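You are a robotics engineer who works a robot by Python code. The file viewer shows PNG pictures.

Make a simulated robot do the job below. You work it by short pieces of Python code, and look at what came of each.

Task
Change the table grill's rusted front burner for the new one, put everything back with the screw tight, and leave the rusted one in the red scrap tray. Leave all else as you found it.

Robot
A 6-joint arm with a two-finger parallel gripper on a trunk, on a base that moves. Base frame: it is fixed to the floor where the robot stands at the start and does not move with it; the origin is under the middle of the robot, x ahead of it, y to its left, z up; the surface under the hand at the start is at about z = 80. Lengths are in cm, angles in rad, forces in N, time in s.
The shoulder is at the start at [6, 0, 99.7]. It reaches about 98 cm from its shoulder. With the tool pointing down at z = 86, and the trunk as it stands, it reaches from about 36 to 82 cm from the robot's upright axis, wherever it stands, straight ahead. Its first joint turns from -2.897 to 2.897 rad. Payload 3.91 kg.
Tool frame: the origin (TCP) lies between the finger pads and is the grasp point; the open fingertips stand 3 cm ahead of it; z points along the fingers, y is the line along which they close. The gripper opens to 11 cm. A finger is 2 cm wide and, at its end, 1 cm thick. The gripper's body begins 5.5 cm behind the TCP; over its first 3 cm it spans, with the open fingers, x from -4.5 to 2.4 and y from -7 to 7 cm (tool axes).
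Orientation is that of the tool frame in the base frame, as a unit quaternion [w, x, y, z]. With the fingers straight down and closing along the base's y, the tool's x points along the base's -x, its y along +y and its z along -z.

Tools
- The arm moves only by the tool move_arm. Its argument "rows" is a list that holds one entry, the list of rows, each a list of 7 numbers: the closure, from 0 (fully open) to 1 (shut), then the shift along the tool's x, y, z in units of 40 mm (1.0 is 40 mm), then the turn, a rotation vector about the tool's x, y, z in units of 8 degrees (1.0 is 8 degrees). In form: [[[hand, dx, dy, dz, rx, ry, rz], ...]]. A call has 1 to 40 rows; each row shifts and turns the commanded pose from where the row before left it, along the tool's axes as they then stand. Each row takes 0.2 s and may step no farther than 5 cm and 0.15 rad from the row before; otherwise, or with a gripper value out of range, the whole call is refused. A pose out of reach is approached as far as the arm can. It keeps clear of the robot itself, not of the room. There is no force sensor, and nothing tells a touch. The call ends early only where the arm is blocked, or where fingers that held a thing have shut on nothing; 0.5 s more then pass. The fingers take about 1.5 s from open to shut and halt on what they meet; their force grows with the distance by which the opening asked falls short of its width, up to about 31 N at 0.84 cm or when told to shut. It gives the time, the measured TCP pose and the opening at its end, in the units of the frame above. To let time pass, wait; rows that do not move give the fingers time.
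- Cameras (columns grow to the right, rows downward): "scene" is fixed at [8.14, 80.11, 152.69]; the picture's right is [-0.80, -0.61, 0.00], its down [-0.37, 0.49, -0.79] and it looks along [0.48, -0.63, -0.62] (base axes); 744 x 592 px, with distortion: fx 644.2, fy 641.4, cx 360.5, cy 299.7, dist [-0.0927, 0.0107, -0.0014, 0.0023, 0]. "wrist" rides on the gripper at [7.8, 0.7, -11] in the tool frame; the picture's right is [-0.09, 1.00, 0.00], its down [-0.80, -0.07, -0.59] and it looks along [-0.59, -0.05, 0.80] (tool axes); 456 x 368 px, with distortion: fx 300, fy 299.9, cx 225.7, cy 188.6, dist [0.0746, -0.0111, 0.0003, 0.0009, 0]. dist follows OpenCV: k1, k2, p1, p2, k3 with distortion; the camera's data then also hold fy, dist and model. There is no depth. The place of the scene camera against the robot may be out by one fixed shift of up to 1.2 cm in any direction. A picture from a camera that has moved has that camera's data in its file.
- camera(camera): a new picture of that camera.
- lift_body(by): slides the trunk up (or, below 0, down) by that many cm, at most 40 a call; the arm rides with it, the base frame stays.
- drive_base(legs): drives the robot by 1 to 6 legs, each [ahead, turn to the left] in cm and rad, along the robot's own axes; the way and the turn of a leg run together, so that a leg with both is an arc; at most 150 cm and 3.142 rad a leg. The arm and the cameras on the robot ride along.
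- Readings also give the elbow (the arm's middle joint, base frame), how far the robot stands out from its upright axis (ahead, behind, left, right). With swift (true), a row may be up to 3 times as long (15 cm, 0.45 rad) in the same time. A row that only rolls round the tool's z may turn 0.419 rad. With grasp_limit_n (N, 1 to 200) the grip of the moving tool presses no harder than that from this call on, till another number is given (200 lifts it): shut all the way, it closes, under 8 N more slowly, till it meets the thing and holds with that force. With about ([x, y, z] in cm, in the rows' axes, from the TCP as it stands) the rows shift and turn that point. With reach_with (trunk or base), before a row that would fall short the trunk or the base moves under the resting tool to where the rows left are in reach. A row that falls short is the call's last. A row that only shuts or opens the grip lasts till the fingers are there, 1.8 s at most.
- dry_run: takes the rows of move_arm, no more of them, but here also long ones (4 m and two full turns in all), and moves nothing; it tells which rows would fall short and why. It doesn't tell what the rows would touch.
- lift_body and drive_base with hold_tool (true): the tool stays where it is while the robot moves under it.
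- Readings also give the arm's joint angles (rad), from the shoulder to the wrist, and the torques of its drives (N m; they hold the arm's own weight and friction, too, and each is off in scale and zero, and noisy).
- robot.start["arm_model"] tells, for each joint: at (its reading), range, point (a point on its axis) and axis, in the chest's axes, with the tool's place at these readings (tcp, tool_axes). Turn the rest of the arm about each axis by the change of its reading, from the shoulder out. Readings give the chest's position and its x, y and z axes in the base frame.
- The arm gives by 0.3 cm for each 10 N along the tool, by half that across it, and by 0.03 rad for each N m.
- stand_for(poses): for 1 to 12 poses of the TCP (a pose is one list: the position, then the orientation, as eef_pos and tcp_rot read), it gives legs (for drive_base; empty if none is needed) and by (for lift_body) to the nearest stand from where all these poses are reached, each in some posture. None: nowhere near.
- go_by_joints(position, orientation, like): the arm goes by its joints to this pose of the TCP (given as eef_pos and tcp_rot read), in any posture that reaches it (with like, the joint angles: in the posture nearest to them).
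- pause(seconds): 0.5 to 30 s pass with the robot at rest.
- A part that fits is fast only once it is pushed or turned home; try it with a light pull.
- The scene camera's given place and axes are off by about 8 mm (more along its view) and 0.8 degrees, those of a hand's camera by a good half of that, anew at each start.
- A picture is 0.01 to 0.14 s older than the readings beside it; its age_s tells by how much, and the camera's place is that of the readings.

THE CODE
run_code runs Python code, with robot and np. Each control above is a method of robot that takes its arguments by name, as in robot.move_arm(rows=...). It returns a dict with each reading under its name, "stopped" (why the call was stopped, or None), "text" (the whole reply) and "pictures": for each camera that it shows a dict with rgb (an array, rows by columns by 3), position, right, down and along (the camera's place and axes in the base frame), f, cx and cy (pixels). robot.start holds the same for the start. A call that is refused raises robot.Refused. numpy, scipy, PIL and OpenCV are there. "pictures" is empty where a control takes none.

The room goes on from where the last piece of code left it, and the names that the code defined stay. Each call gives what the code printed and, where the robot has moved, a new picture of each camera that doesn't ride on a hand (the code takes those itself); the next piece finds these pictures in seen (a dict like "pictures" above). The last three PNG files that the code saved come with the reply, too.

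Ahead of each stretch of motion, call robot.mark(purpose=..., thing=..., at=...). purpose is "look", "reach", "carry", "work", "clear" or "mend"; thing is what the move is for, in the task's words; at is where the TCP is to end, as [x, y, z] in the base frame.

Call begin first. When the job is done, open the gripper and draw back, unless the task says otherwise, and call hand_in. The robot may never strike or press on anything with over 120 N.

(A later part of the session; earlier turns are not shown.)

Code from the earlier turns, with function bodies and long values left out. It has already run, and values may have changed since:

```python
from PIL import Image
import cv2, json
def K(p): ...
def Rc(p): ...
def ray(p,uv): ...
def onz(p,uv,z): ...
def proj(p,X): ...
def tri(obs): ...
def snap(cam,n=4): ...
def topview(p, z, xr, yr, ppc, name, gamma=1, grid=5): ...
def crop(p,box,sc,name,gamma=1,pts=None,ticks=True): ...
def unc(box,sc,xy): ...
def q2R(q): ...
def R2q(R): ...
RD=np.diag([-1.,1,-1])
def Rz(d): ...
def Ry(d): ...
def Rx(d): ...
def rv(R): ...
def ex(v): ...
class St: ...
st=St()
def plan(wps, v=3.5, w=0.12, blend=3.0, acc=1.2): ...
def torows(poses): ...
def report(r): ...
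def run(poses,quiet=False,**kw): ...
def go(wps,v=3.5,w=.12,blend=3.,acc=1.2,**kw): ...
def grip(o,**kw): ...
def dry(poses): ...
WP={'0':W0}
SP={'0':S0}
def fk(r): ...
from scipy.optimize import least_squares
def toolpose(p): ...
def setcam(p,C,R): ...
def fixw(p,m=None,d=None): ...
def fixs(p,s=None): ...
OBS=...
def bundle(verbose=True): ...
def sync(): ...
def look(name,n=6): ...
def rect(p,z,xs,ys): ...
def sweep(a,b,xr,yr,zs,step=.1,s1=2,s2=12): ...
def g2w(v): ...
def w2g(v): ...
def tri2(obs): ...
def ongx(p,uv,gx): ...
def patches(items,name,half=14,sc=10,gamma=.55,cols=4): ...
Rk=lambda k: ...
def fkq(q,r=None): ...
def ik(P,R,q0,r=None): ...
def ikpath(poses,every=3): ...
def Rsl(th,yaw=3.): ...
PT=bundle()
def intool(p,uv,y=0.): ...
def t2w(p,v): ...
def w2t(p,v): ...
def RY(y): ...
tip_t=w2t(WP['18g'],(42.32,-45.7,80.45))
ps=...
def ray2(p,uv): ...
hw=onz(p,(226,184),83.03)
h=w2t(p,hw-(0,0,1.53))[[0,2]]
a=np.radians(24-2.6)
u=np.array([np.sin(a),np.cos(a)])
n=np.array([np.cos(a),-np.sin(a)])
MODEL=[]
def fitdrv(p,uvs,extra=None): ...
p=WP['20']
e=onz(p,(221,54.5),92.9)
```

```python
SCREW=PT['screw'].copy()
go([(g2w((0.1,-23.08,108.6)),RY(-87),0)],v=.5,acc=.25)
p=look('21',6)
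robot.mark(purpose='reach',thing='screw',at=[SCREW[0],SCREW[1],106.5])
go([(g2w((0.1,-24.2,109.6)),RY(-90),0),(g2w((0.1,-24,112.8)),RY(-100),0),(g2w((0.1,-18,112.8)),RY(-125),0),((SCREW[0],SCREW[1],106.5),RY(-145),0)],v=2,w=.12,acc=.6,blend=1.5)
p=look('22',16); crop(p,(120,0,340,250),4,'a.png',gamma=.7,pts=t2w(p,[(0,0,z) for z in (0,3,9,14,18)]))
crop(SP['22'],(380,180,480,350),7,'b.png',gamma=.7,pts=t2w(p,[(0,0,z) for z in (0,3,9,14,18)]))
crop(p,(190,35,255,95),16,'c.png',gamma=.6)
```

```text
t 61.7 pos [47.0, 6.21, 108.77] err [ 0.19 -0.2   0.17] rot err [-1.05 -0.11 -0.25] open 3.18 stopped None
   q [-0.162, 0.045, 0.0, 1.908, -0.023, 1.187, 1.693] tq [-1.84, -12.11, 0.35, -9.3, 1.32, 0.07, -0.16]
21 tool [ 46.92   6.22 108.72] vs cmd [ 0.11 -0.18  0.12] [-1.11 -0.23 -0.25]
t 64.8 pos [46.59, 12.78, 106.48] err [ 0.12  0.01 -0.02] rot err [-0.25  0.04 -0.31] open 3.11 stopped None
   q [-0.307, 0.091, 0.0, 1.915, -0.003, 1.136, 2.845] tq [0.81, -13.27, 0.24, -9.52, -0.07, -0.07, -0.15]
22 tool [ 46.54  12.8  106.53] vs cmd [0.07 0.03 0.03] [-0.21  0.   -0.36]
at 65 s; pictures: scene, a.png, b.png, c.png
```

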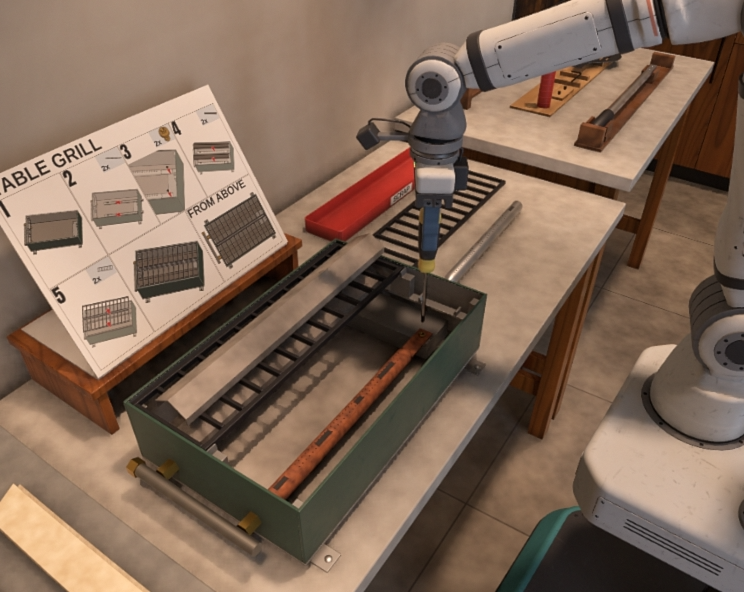

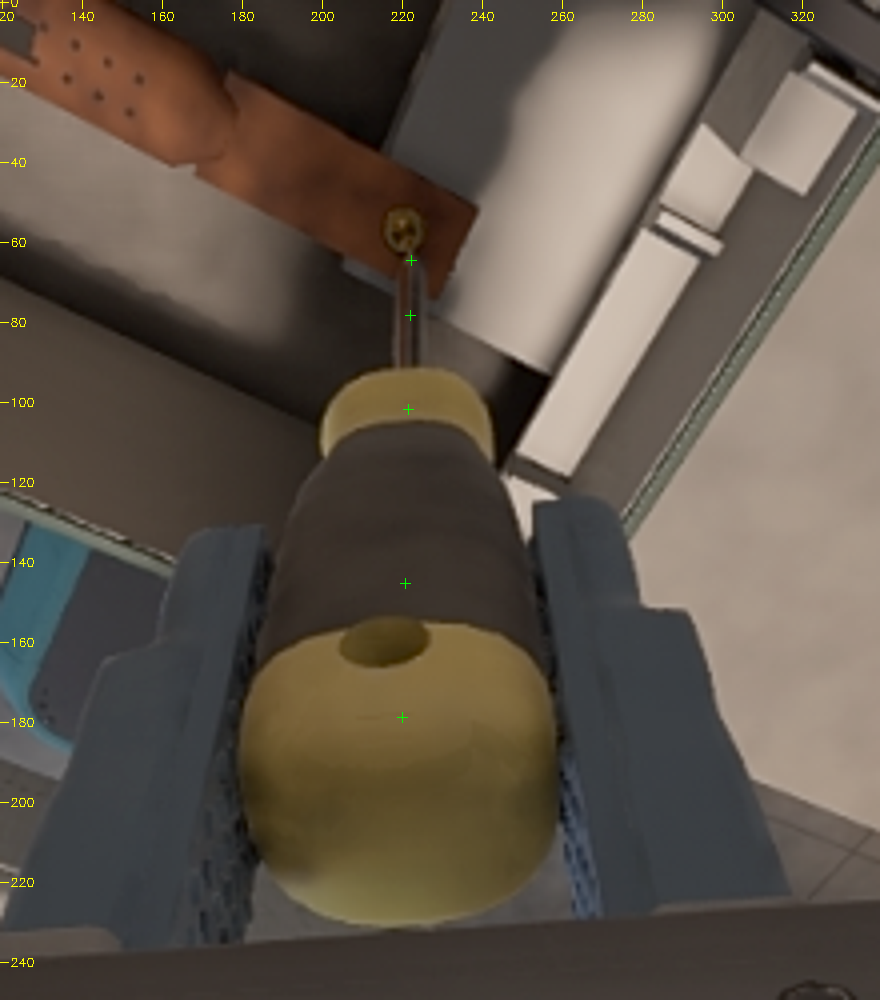

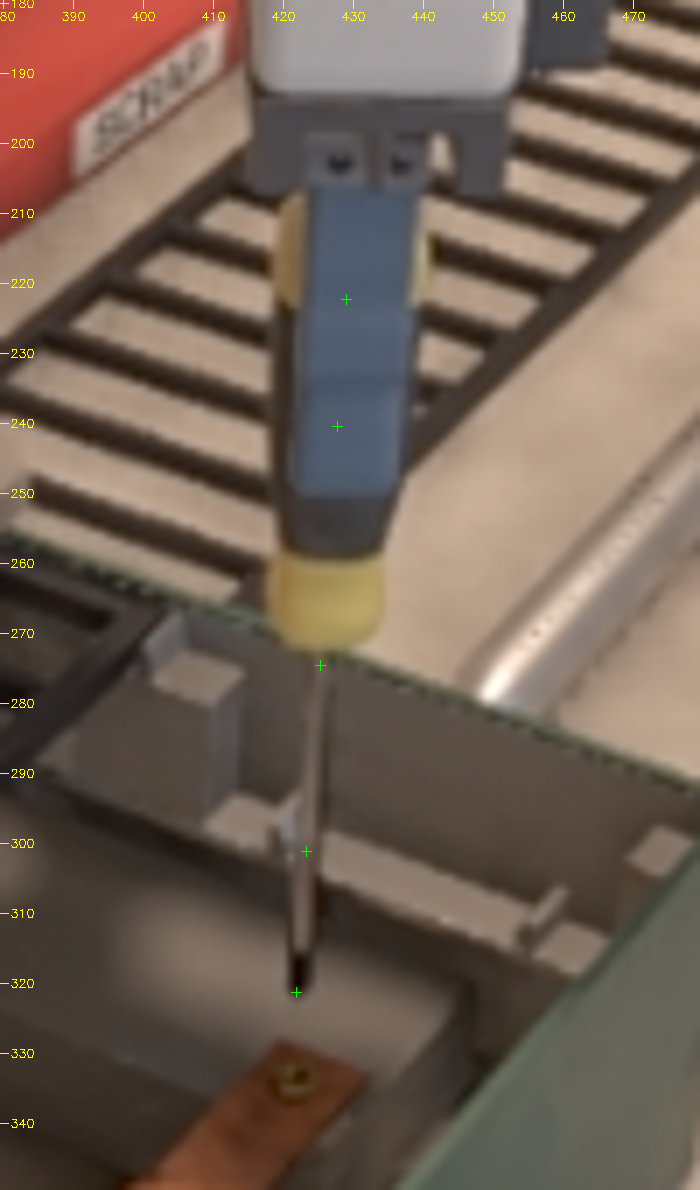

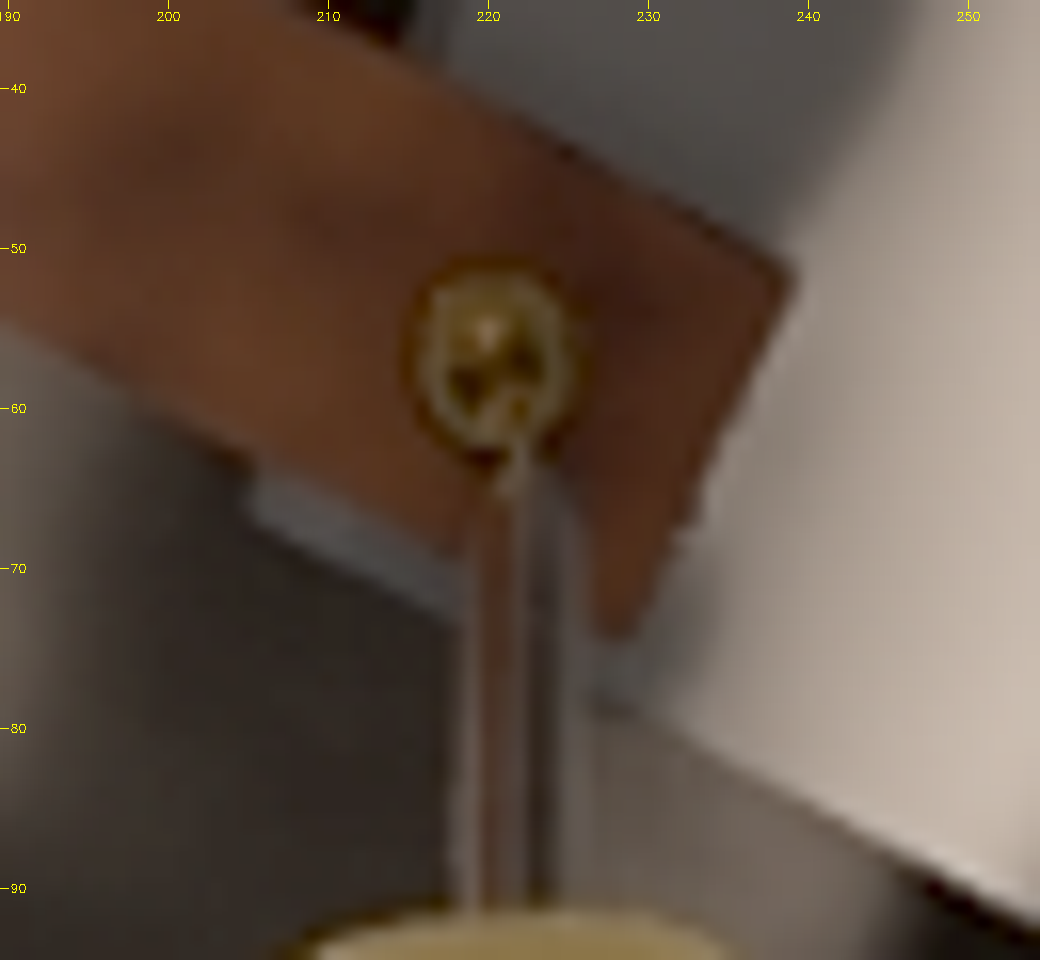

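```python
OBS['screw']+=[('22',(220.5,57.3))]; OBS['tabB']+=[('22',(239.3,52))]; OBS['tabA']+=[('22',(228.3,75.3))]; OBS['ledge']+=[('22',(204.3,66.8))]
OBS['rest']+=[('20',(324.3,82)),('19',(334.3,26))]; OBS['tabhole']+=[('20',(270.6,104)),('19',(273.6,52.4))]
PT=bundle(False); SCREW=PT['screw'].copy(); print(SCREW,PT['tabA'],PT['tabB'],PT['ledge'],PT['rest'])
p=WP['22']; print(w2t(p,SCREW), w2t(p,tri([(p,(222,64)),(SP['22'],(422.2,322.3))])[0]))
TIP=np.array([-0.02,-0.02,18.2])
sync()
go([(SCREW+(0,0,.3)-RY(-145)@TIP,RY(-145),0)],v=.8,acc=.3)
p=look('23',16); print(w2t(p,SCREW))
def closeup(name,fn='a.png',c=(222,66),cs=(421,328),gamma=.6):
    crop(WP[name],(c[0]-22,c[1]-22,c[0]+22,c[1]+22),15,'t1.png',gamma=gamma); crop(SP[name],(cs[0]-20,cs[1]-22,cs[0]+20,cs[1]+22),15,'t2.png',gamma=gamma)
    im=np.hstack([np.array(Image.open('t1.png')),np.array(Image.open('t2.png'))]); import os; os.remove('t1.png'); os.remove('t2.png'); Image.fromarray(im).save(fn)
closeup('23')
```

```text
m [-0.454  0.198  0.432] [-0.337 -0.31   0.487] sd [0.056 0.03  0.064] [0.077 0.133 0.091]
s [-0.256 -0.1    0.348] [ 0.034 -0.099 -0.424] fo [-0.039  0.079  0.004] cost 17.357953503593954
[46.465 12.818 86.026] [45.336 11.301 85.687] [47.722 11.417 85.739] [44.81  13.754 85.35 ] [59.664 -0.722 80.585]
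[-0.007 -0.155 20.501] [-0.049 -0.001 18.307]
t 66.2 pos [46.44, 12.8, 104.5] err [-0.05 -0.01 -0.03] rot err [-0.22 -0.07  0.02] open 3.11 stopped None
   q [-0.307, 0.108, 0.0, 1.953, -0.003, 1.082, 2.838] tq [-0.05, -13.97, 0.31, -9.4, -0.25, -0.07, -0.11]
23 tool [ 46.48  12.81 104.47] vs cmd [-0.01 -0.01 -0.06] [-0.2  -0.03  0.1 ]
[ 0.022 -0.077 18.44 ]
at 66 s; pictures: scene, a.png
```

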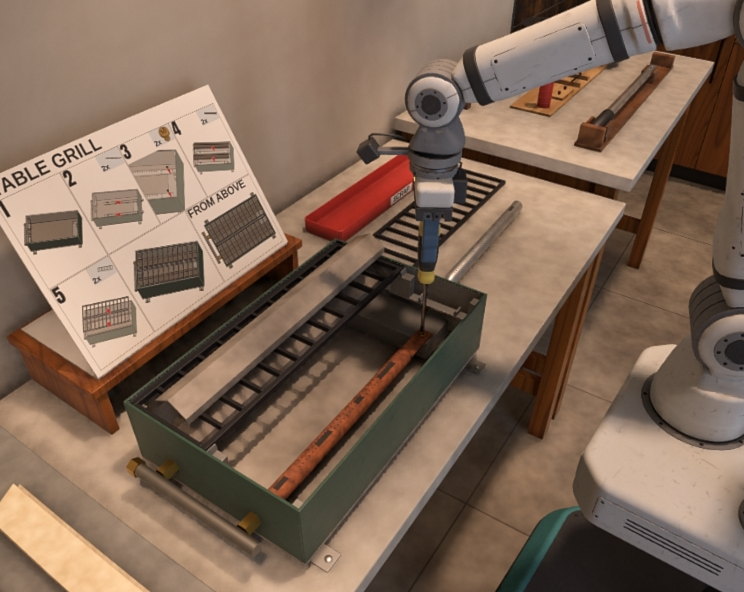

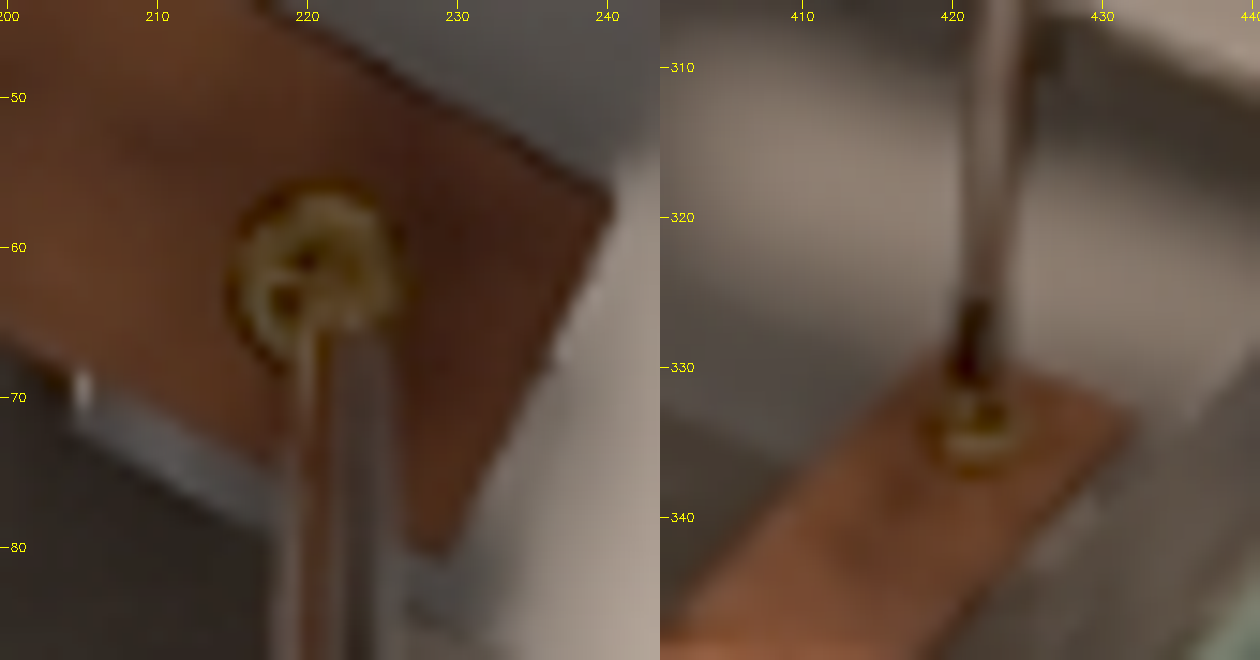

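```python
AX=st.P+st.R@TIP+st.R@np.array([0,-.12,0]); AX=AX[:2]; print(AX)
def axpose(yaw,z): R=RY(yaw); t=R@TIP; return (np.array([AX[0]-t[0],AX[1]-t[1],z]),R,0)
robot.mark(purpose='work',thing='screw',at=[AX[0],AX[1],103.8])
go([axpose(-145,103.75)],v=.3,acc=.2)
p=look('24',10); closeup('24','a.png')
def turn(y0,y1,z0,z1,step=8.):
    n=int(np.ceil(abs(y1-y0)/step)); return [axpose(y0+(y1-y0)*t,z0+(z1-z0)*t) for t in np.linspace(0,1,n+1)[1:]]
run(turn(-145,-65,103.75,103.75,6))
p=look('25',10); closeup('25','b.png')
```

```text
[46.396 12.916]
t 67.6 pos [46.3, 12.93, 104.05] err [-0.12  0.02  0.3 ] rot err [-0.07 -0.14  0.17] open 3.11 stopped None
   q [-0.311, 0.108, 0.0, 1.963, -0.003, 1.068, 2.838] tq [-0.18, -9.87, 0.15, -6.62, 0.13, -0.16, -0.1]
24 tool [ 46.35  12.88 104.11] vs cmd [-0.07 -0.03  0.36] [-0.11 -0.19  0.19]
t 70.8 pos [46.37, 12.85, 103.96] err [-0.04 -0.09  0.21] rot err [-0.1   0.06 -0.09] open 3.11 stopped None
   q [-0.309, 0.112, 0.0, 1.96, 0.0, 1.072, 1.447] tq [-0.05, -10.48, 0.4, -7.35, 0.22, -0.31, -0.14]
25 tool [ 46.4   12.84 104.01] vs cmd [-0.01 -0.1   0.26] [-0.07  0.09 -0.2 ]
at 71 s; pictures: scene, a.png, b.png
```

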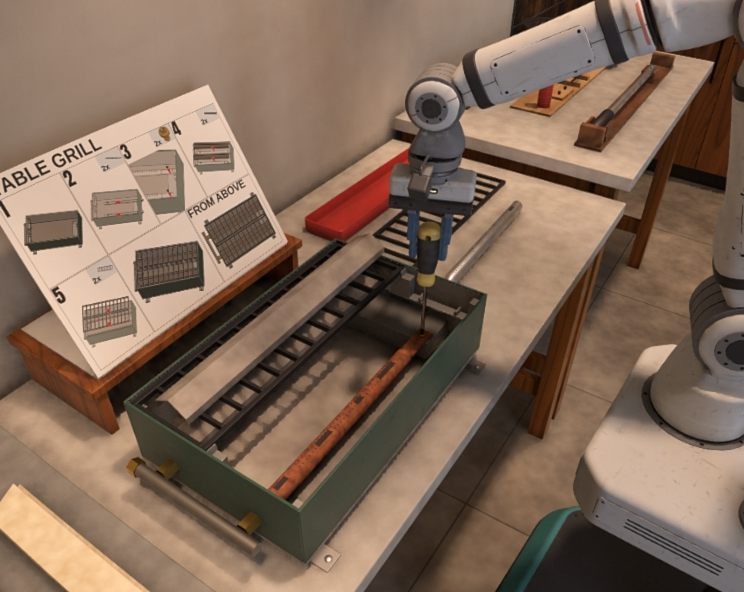

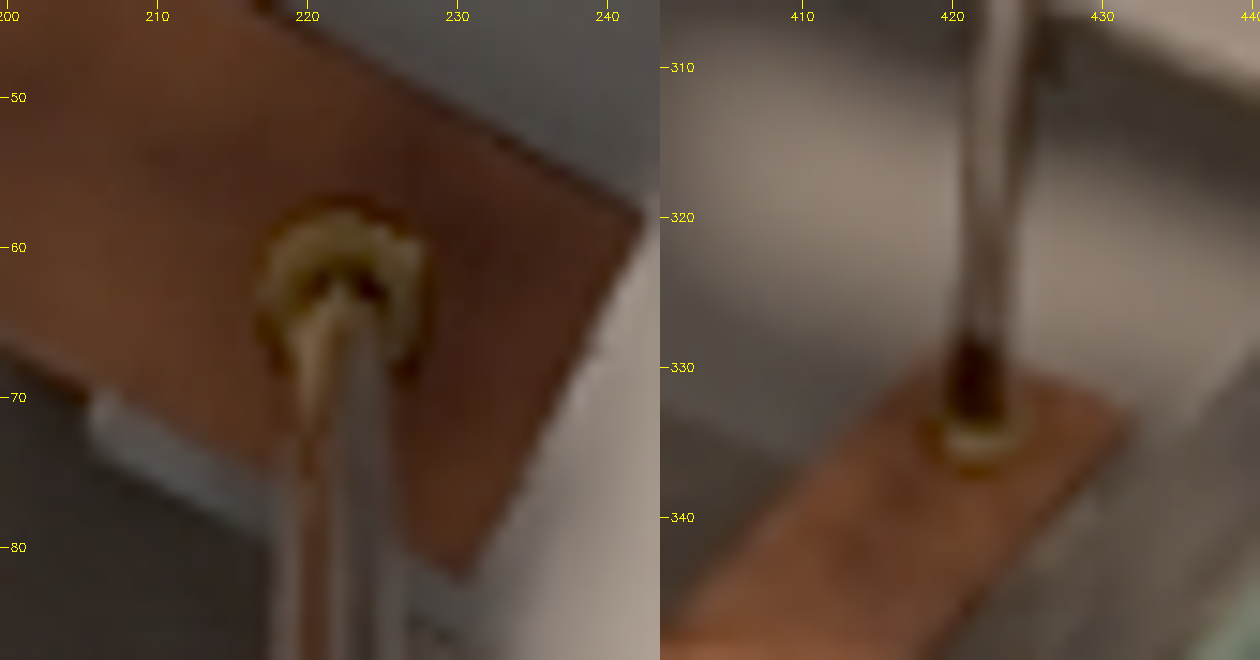

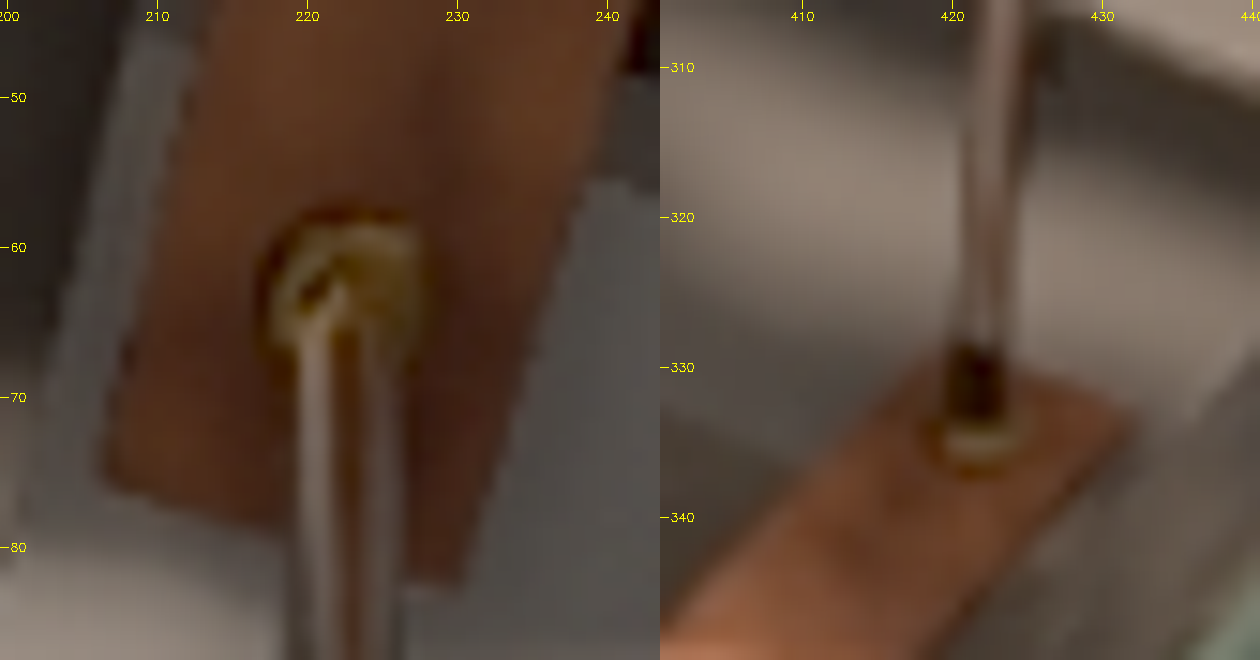

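```python
run(turn(-65,183,103.75,103.85,8.3))
p=look('26',12); closeup('26','a.png'); crop(p,(120,0,340,250),3,'b.png',gamma=.7)
```

```text
t 77.2 pos [46.32, 12.87, 104.09] err [-0.1  -0.03  0.24] rot err [ 0.01 -0.34  0.21] open 3.11 stopped None
   q [-0.311, 0.108, 0.0, 1.963, -0.003, 1.066, -2.885] tq [0.56, -9.76, 0.22, -6.87, -0.09, -0.29, -0.17]
26 tool [ 46.34  12.9  104.09] vs cmd [-0.08  0.01  0.24] [-0.06 -0.34  0.17]
at 77 s; pictures: scene, a.png, b.png
```

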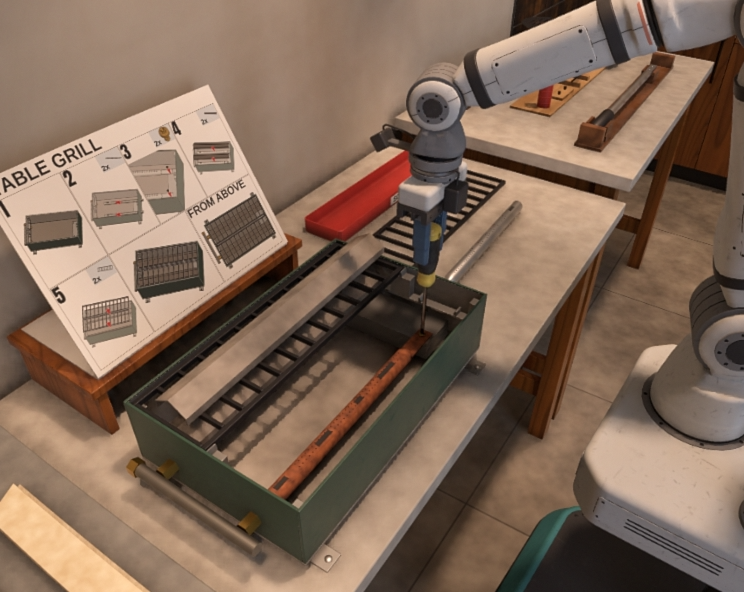

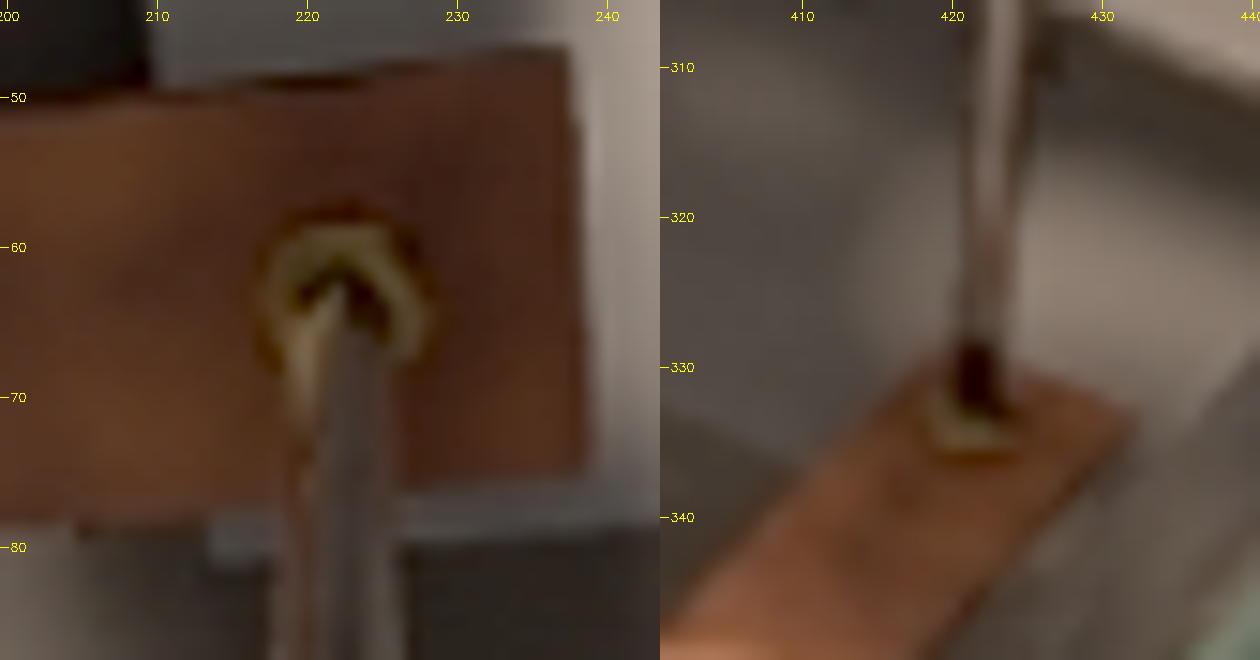

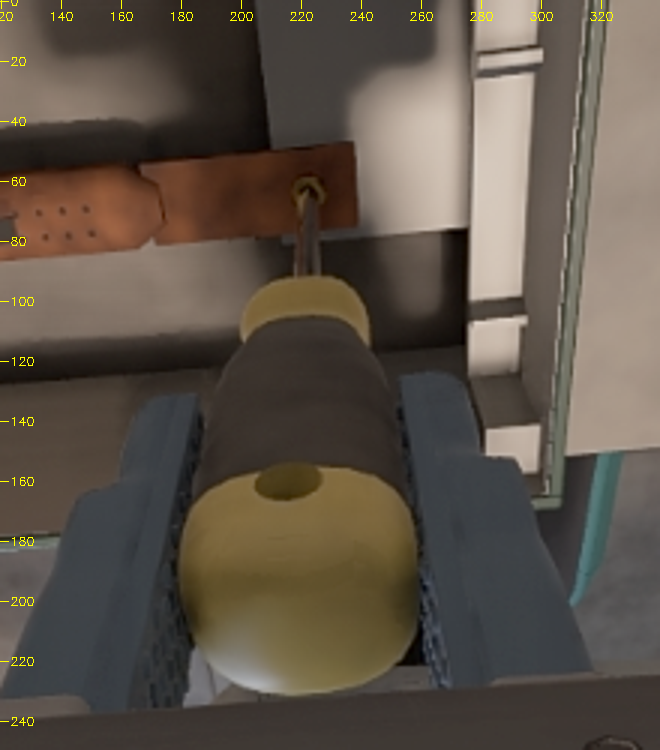

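```python
TIP=np.array([0,0,18.2]); AX=st.P[:2].copy()
def roll(y0,y1,step):
    n=int(np.ceil(abs(y1-y0)/step))+1; wt=np.ones(n); wt[0]=wt[-1]=.5
    return y0+(y1-y0)*np.cumsum(wt)/wt.sum()
def vert(yaw,z0,z1,n): return [axpose(yaw,z0+(z1-z0)*(.5-.5*np.cos(np.pi*t))) for t in np.linspace(0,1,n+1)[1:]]
run(vert(183,st.P[2],105.2,4)+[axpose(y,105.2) for y in roll(183,-92,23)])
p=look('27',16); closeup('27','a.png')
```

```text
t 81.0 pos [46.47, 12.93, 105.14] err [ 0.05  0.03 -0.06] rot err [0.16 0.16 0.22] open 3.11 stopped None
   q [-0.309, 0.103, 0.0, 1.939, 0.003, 1.101, 1.911] tq [0.55, -13.22, 0.21, -9.59, -0.28, 0.05, -0.14]
27 tool [ 46.49  12.96 105.16] vs cmd [ 0.07  0.06 -0.04] [0.17 0.15 0.14]
at 81 s; pictures: scene, a.png
```

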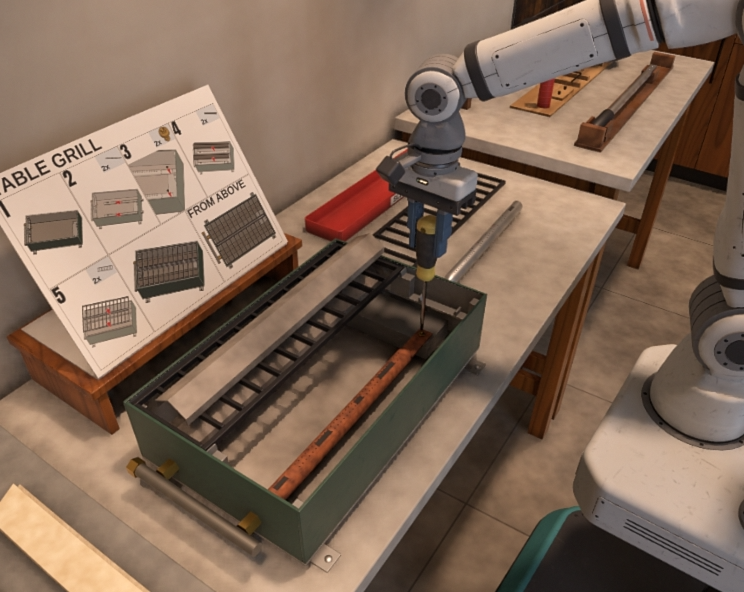

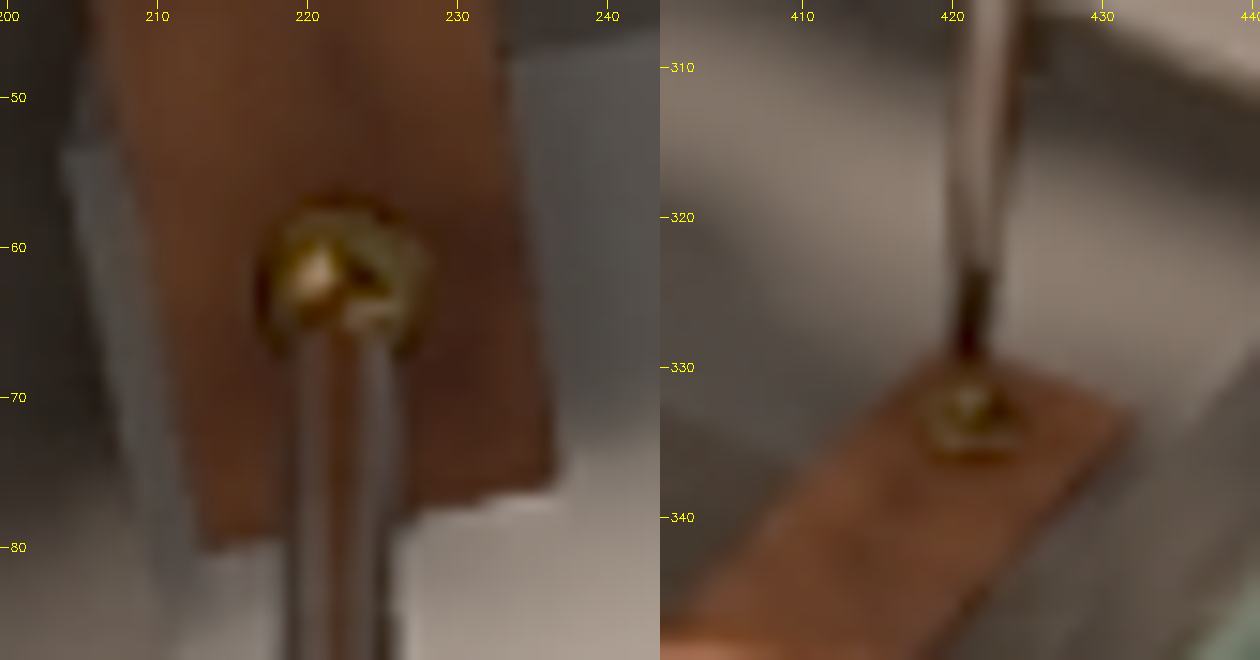

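```python
def unstroke(z0,z1,zup,name):
    run(vert(-92,st.P[2],z0,5)+[axpose(y,z0) for y in roll(-92,183,15)])
    look(name+'d',8)
    run(vert(183,z0,zup,4),quiet=True)
    look(name,12)
unstroke(103.92,104,105.3,'28'); closeup('28d','a.png'); closeup('28','b.png')
```

```text
t 86.5 pos [46.42, 12.97, 104.1] err [0.   0.07 0.18] rot err [-0.23 -0.12 -0.02] open 3.11 stopped None
   q [-0.312, 0.11, 0.0, 1.958, -0.005, 1.072, -2.876] tq [0.44, -10.46, -0.33, -6.52, 0.11, -0.25, -0.17]
28d tool [ 46.42  12.98 104.16] vs cmd [0.   0.08 0.24] [-0.24 -0.16 -0.1 ]
28 tool [ 46.42  12.91 105.16] vs cmd [ 0.    0.01 -0.14] [ 0.03 -0.2  -0.1 ]
at 88 s; pictures: scene, a.png, b.png
```

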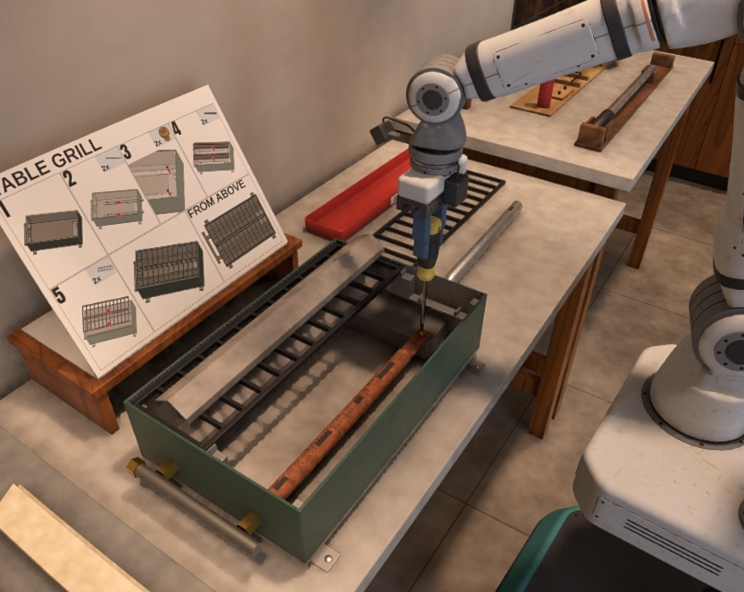

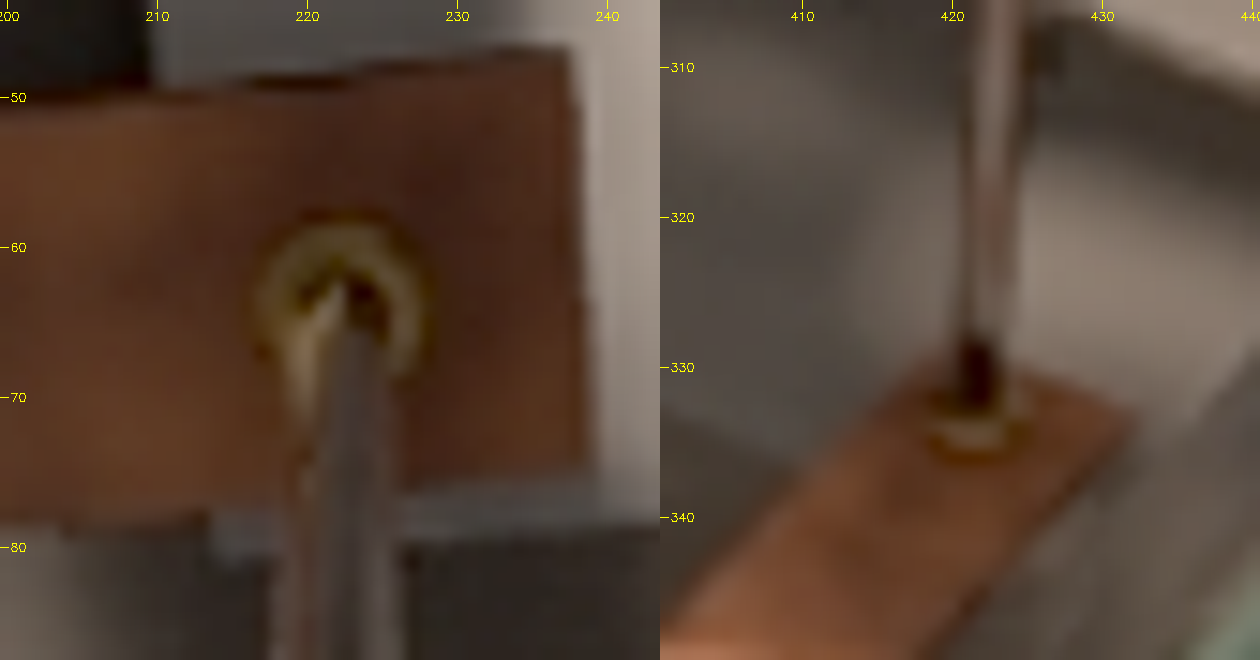

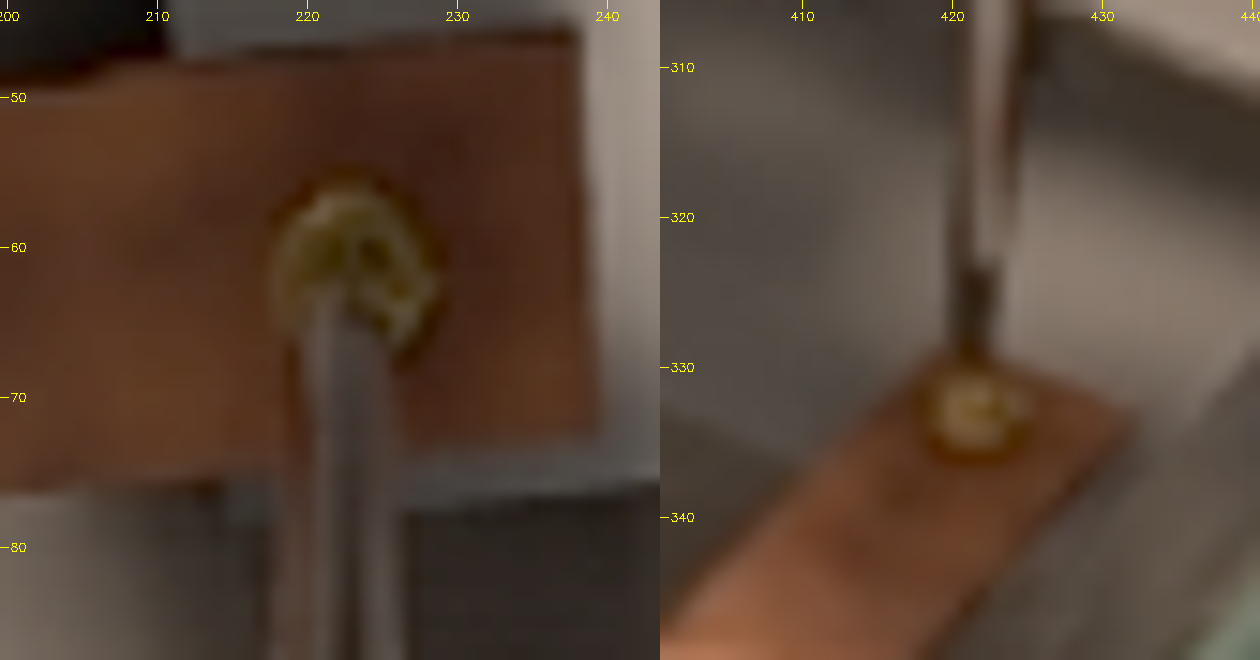

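```python
def shift(a,b,box):
    A=a['rgb'].astype(np.float32); B=b['rgb'].astype(np.float32)
    def feat(I): return cv2.GaussianBlur((I[...,0]+I[...,1]-2*I[...,2])/(I.sum(2)+60)*100,(0,0),.8)
    A,B=feat(A),feat(B); U,V=np.meshgrid(np.arange(box[0],box[2]),np.arange(box[1],box[3]))
    from scipy.ndimage import map_coordinates
    a0=A[V,U].ravel()
    f=lambda x:map_coordinates(B,[V+x[1],U+x[0]],order=3).ravel()*x[2]+x[3]-a0
    return least_squares(f,[0,0,1,0]).x[:2]
CB=(415,266,436,290)
def rewind(): run([axpose(y,st.P[2]) for y in roll(183,-92,23)],quiet=True)
def unstroke(z0,zup,name):
    run([axpose(y,st.P[2]) for y in roll(183,-92,23)]+vert(-92,st.P[2],z0,5)+[axpose(y,z0) for y in roll(-92,183,15)])
    look(name+'d',8); print('collar shift px',shift(SP['26'],SP[name+'d'],CB))
    run(vert(183,z0,zup,4),quiet=True)
    look(name,12)
print(shift(SP['26'],SP['28d'],CB))
unstroke(104.0,105.4,'29'); closeup('29d','a.png'); closeup('29','b.png')
```

```text
[-0.208 -0.276]
t 95.6 pos [46.31, 12.81, 104.24] err [-0.11 -0.09  0.24] rot err [-0.11 -0.35 -0.02] open 3.11 stopped None
   q [-0.311, 0.105, 0.0, 1.963, -0.003, 1.066, -2.882] tq [0.32, -9.81, 0.22, -6.69, 0.16, -0.08, -0.12]
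29d tool [ 46.33  12.88 104.24] vs cmd [-0.08 -0.02  0.24] [-0.04 -0.4  -0.07]
collar shift px [0. 0.]
29 tool [ 46.36  12.81 105.27] vs cmd [-0.05 -0.09 -0.13] [ 0.21 -0.15 -0.02]
at 97 s; pictures: scene, a.png, b.png
```

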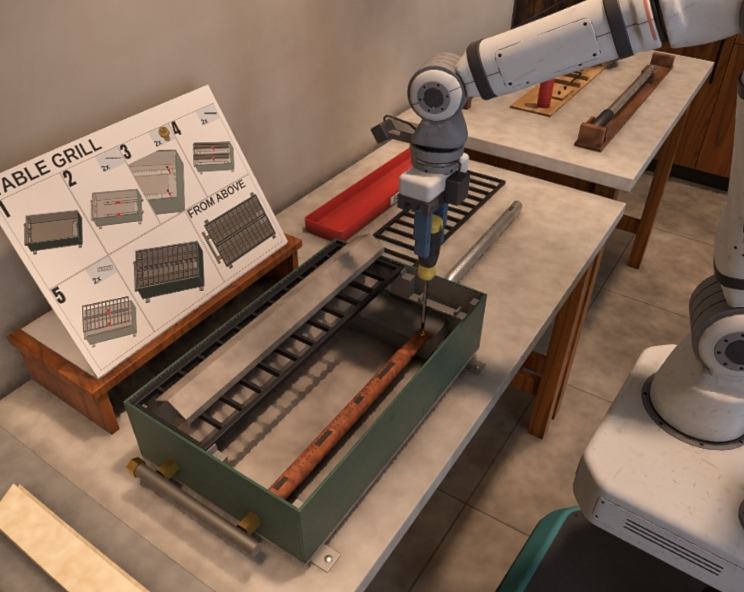

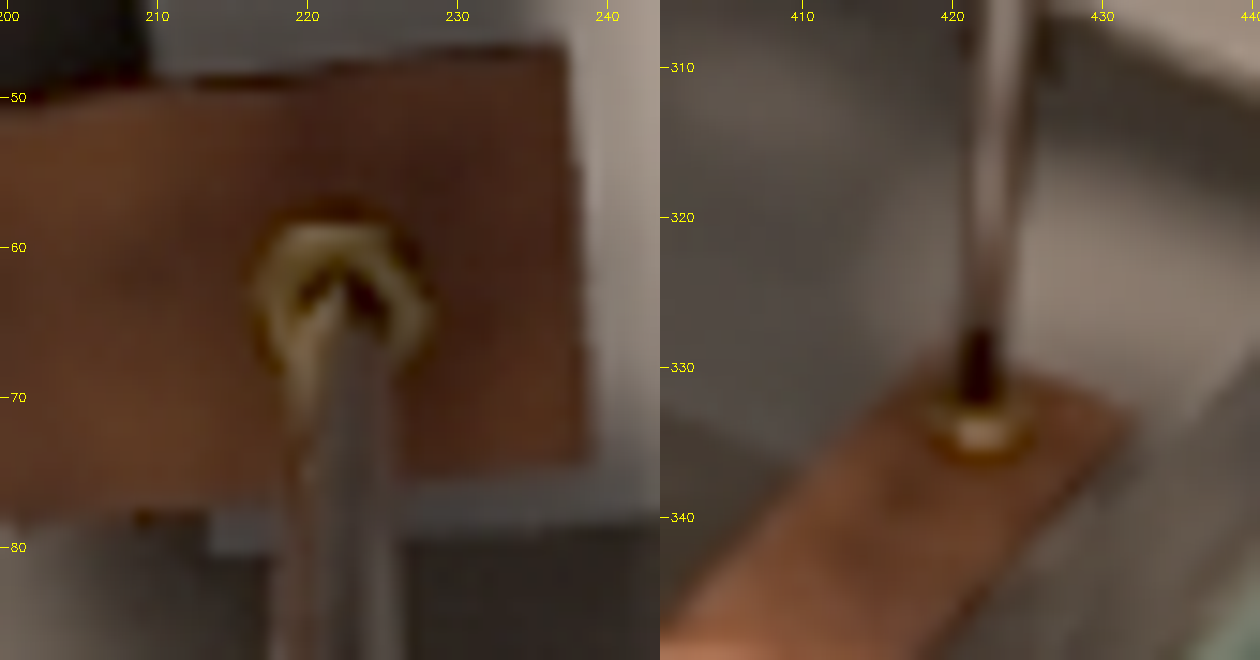

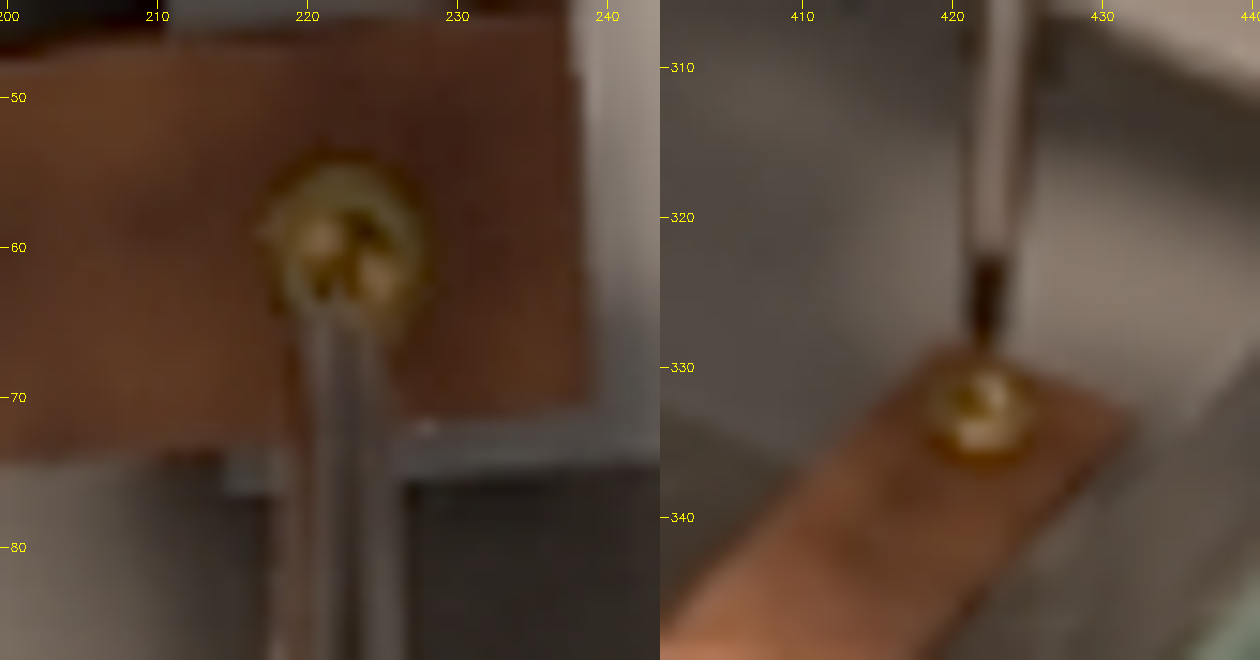

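```python
from scipy.ndimage import map_coordinates
def shift(a,b,box):
    def feat(I): I=I.astype(float); return cv2.GaussianBlur((I[...,0]+I[...,1]-2*I[...,2])/(I.sum(2)+60)*100,(0,0),.8)
    A,B=feat(a['rgb']),feat(b['rgb']); U,V=np.meshgrid(np.arange(box[0],box[2]),np.arange(box[1],box[3])); a0=A[V,U].ravel()
    f=lambda x:map_coordinates(B,[V+x[1],U+x[0]],order=3).ravel()*x[2]+x[3]-a0
    return least_squares(f,[0.1,0.1,1,0]).x[:2]
print([shift(SP['26'],SP[k],CB) for k in ('25','28d','29d')])
unstroke(104.08,105.5,'30'); closeup('30d','a.png'); closeup('30','b.png')
```

```text
[array([-0.102,  0.248]), array([-0.248, -0.298]), array([ 0.327, -0.811])]
t 104.7 pos [46.27, 12.89, 104.38] err [-0.15 -0.01  0.3 ] rot err [-0.21 -0.58 -0.25] open 3.11 stopped None
   q [-0.312, 0.103, 0.0, 1.965, -0.007, 1.068, -2.873] tq [-0.36, -10.97, 0.26, -7.61, -0.07, -0.12, -0.1]
30d tool [ 46.27  12.86 104.32] vs cmd [-0.15 -0.04  0.24] [-0.24 -0.53 -0.31]
collar shift px [ 0.413 -1.215]
30 tool [ 46.39  12.9  105.45] vs cmd [-0.03  0.01 -0.05] [ 0.08 -0.24 -0.35]
at 106 s; pictures: scene, a.png, b.png
```

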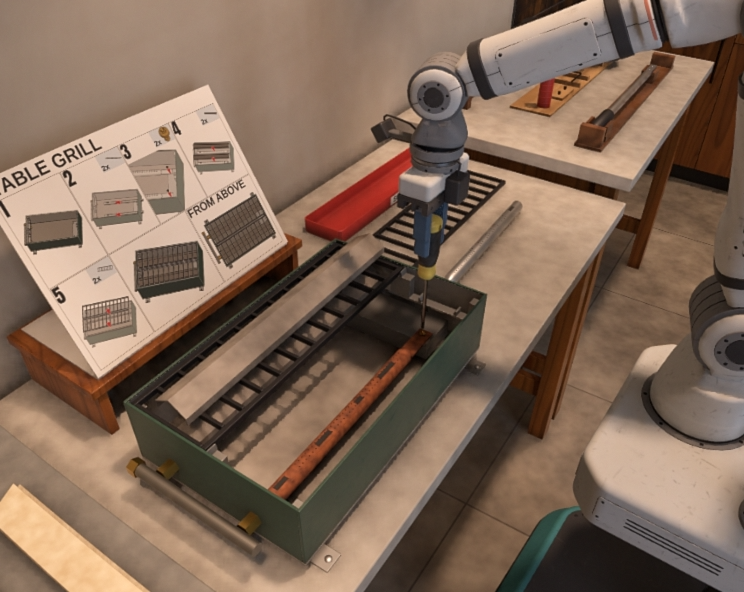

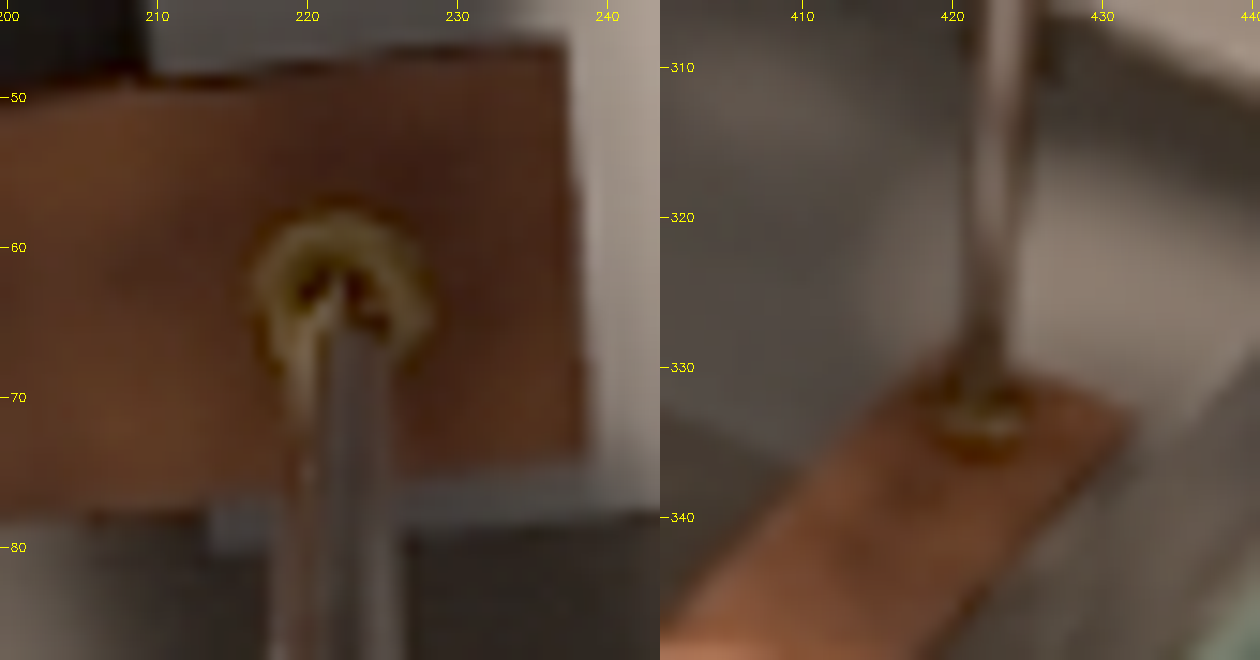

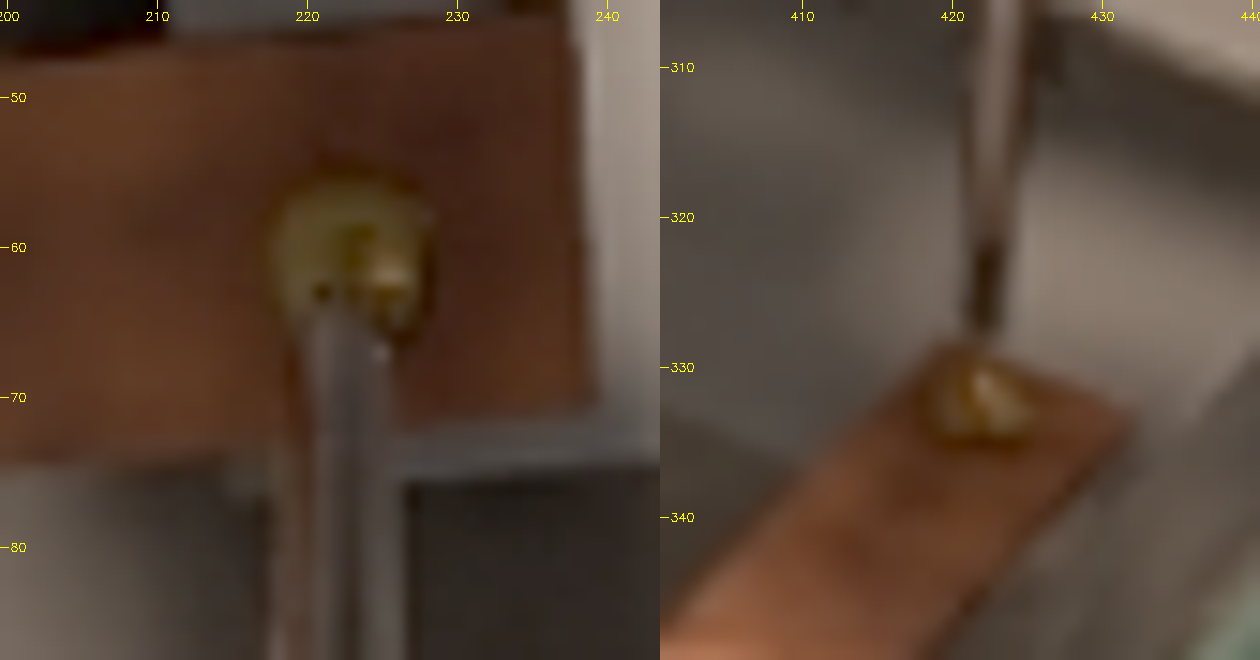

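```python
unstroke(104.18,105.6,'31'); closeup('31d','a.png'); closeup('31','b.png')
```

```text
t 113.6 pos [46.32, 12.83, 104.35] err [-0.1  -0.07  0.17] rot err [ 0.12 -0.23 -0.36] open 3.11 stopped None
   q [-0.307, 0.106, 0.0, 1.96, 0.0, 1.072, -2.882] tq [-0.54, -10.85, 0.4, -7.69, 0.01, -0.09, -0.17]
31d tool [ 46.34  12.84 104.33] vs cmd [-0.08 -0.05  0.15] [ 0.07 -0.23 -0.3 ]
collar shift px [ 0.109 -1.417]
31 tool [ 46.4   12.76 105.59] vs cmd [-0.01 -0.13 -0.01] [ 0.15 -0.02 -0.23]
at 115 s; pictures: scene, a.png, b.png
```

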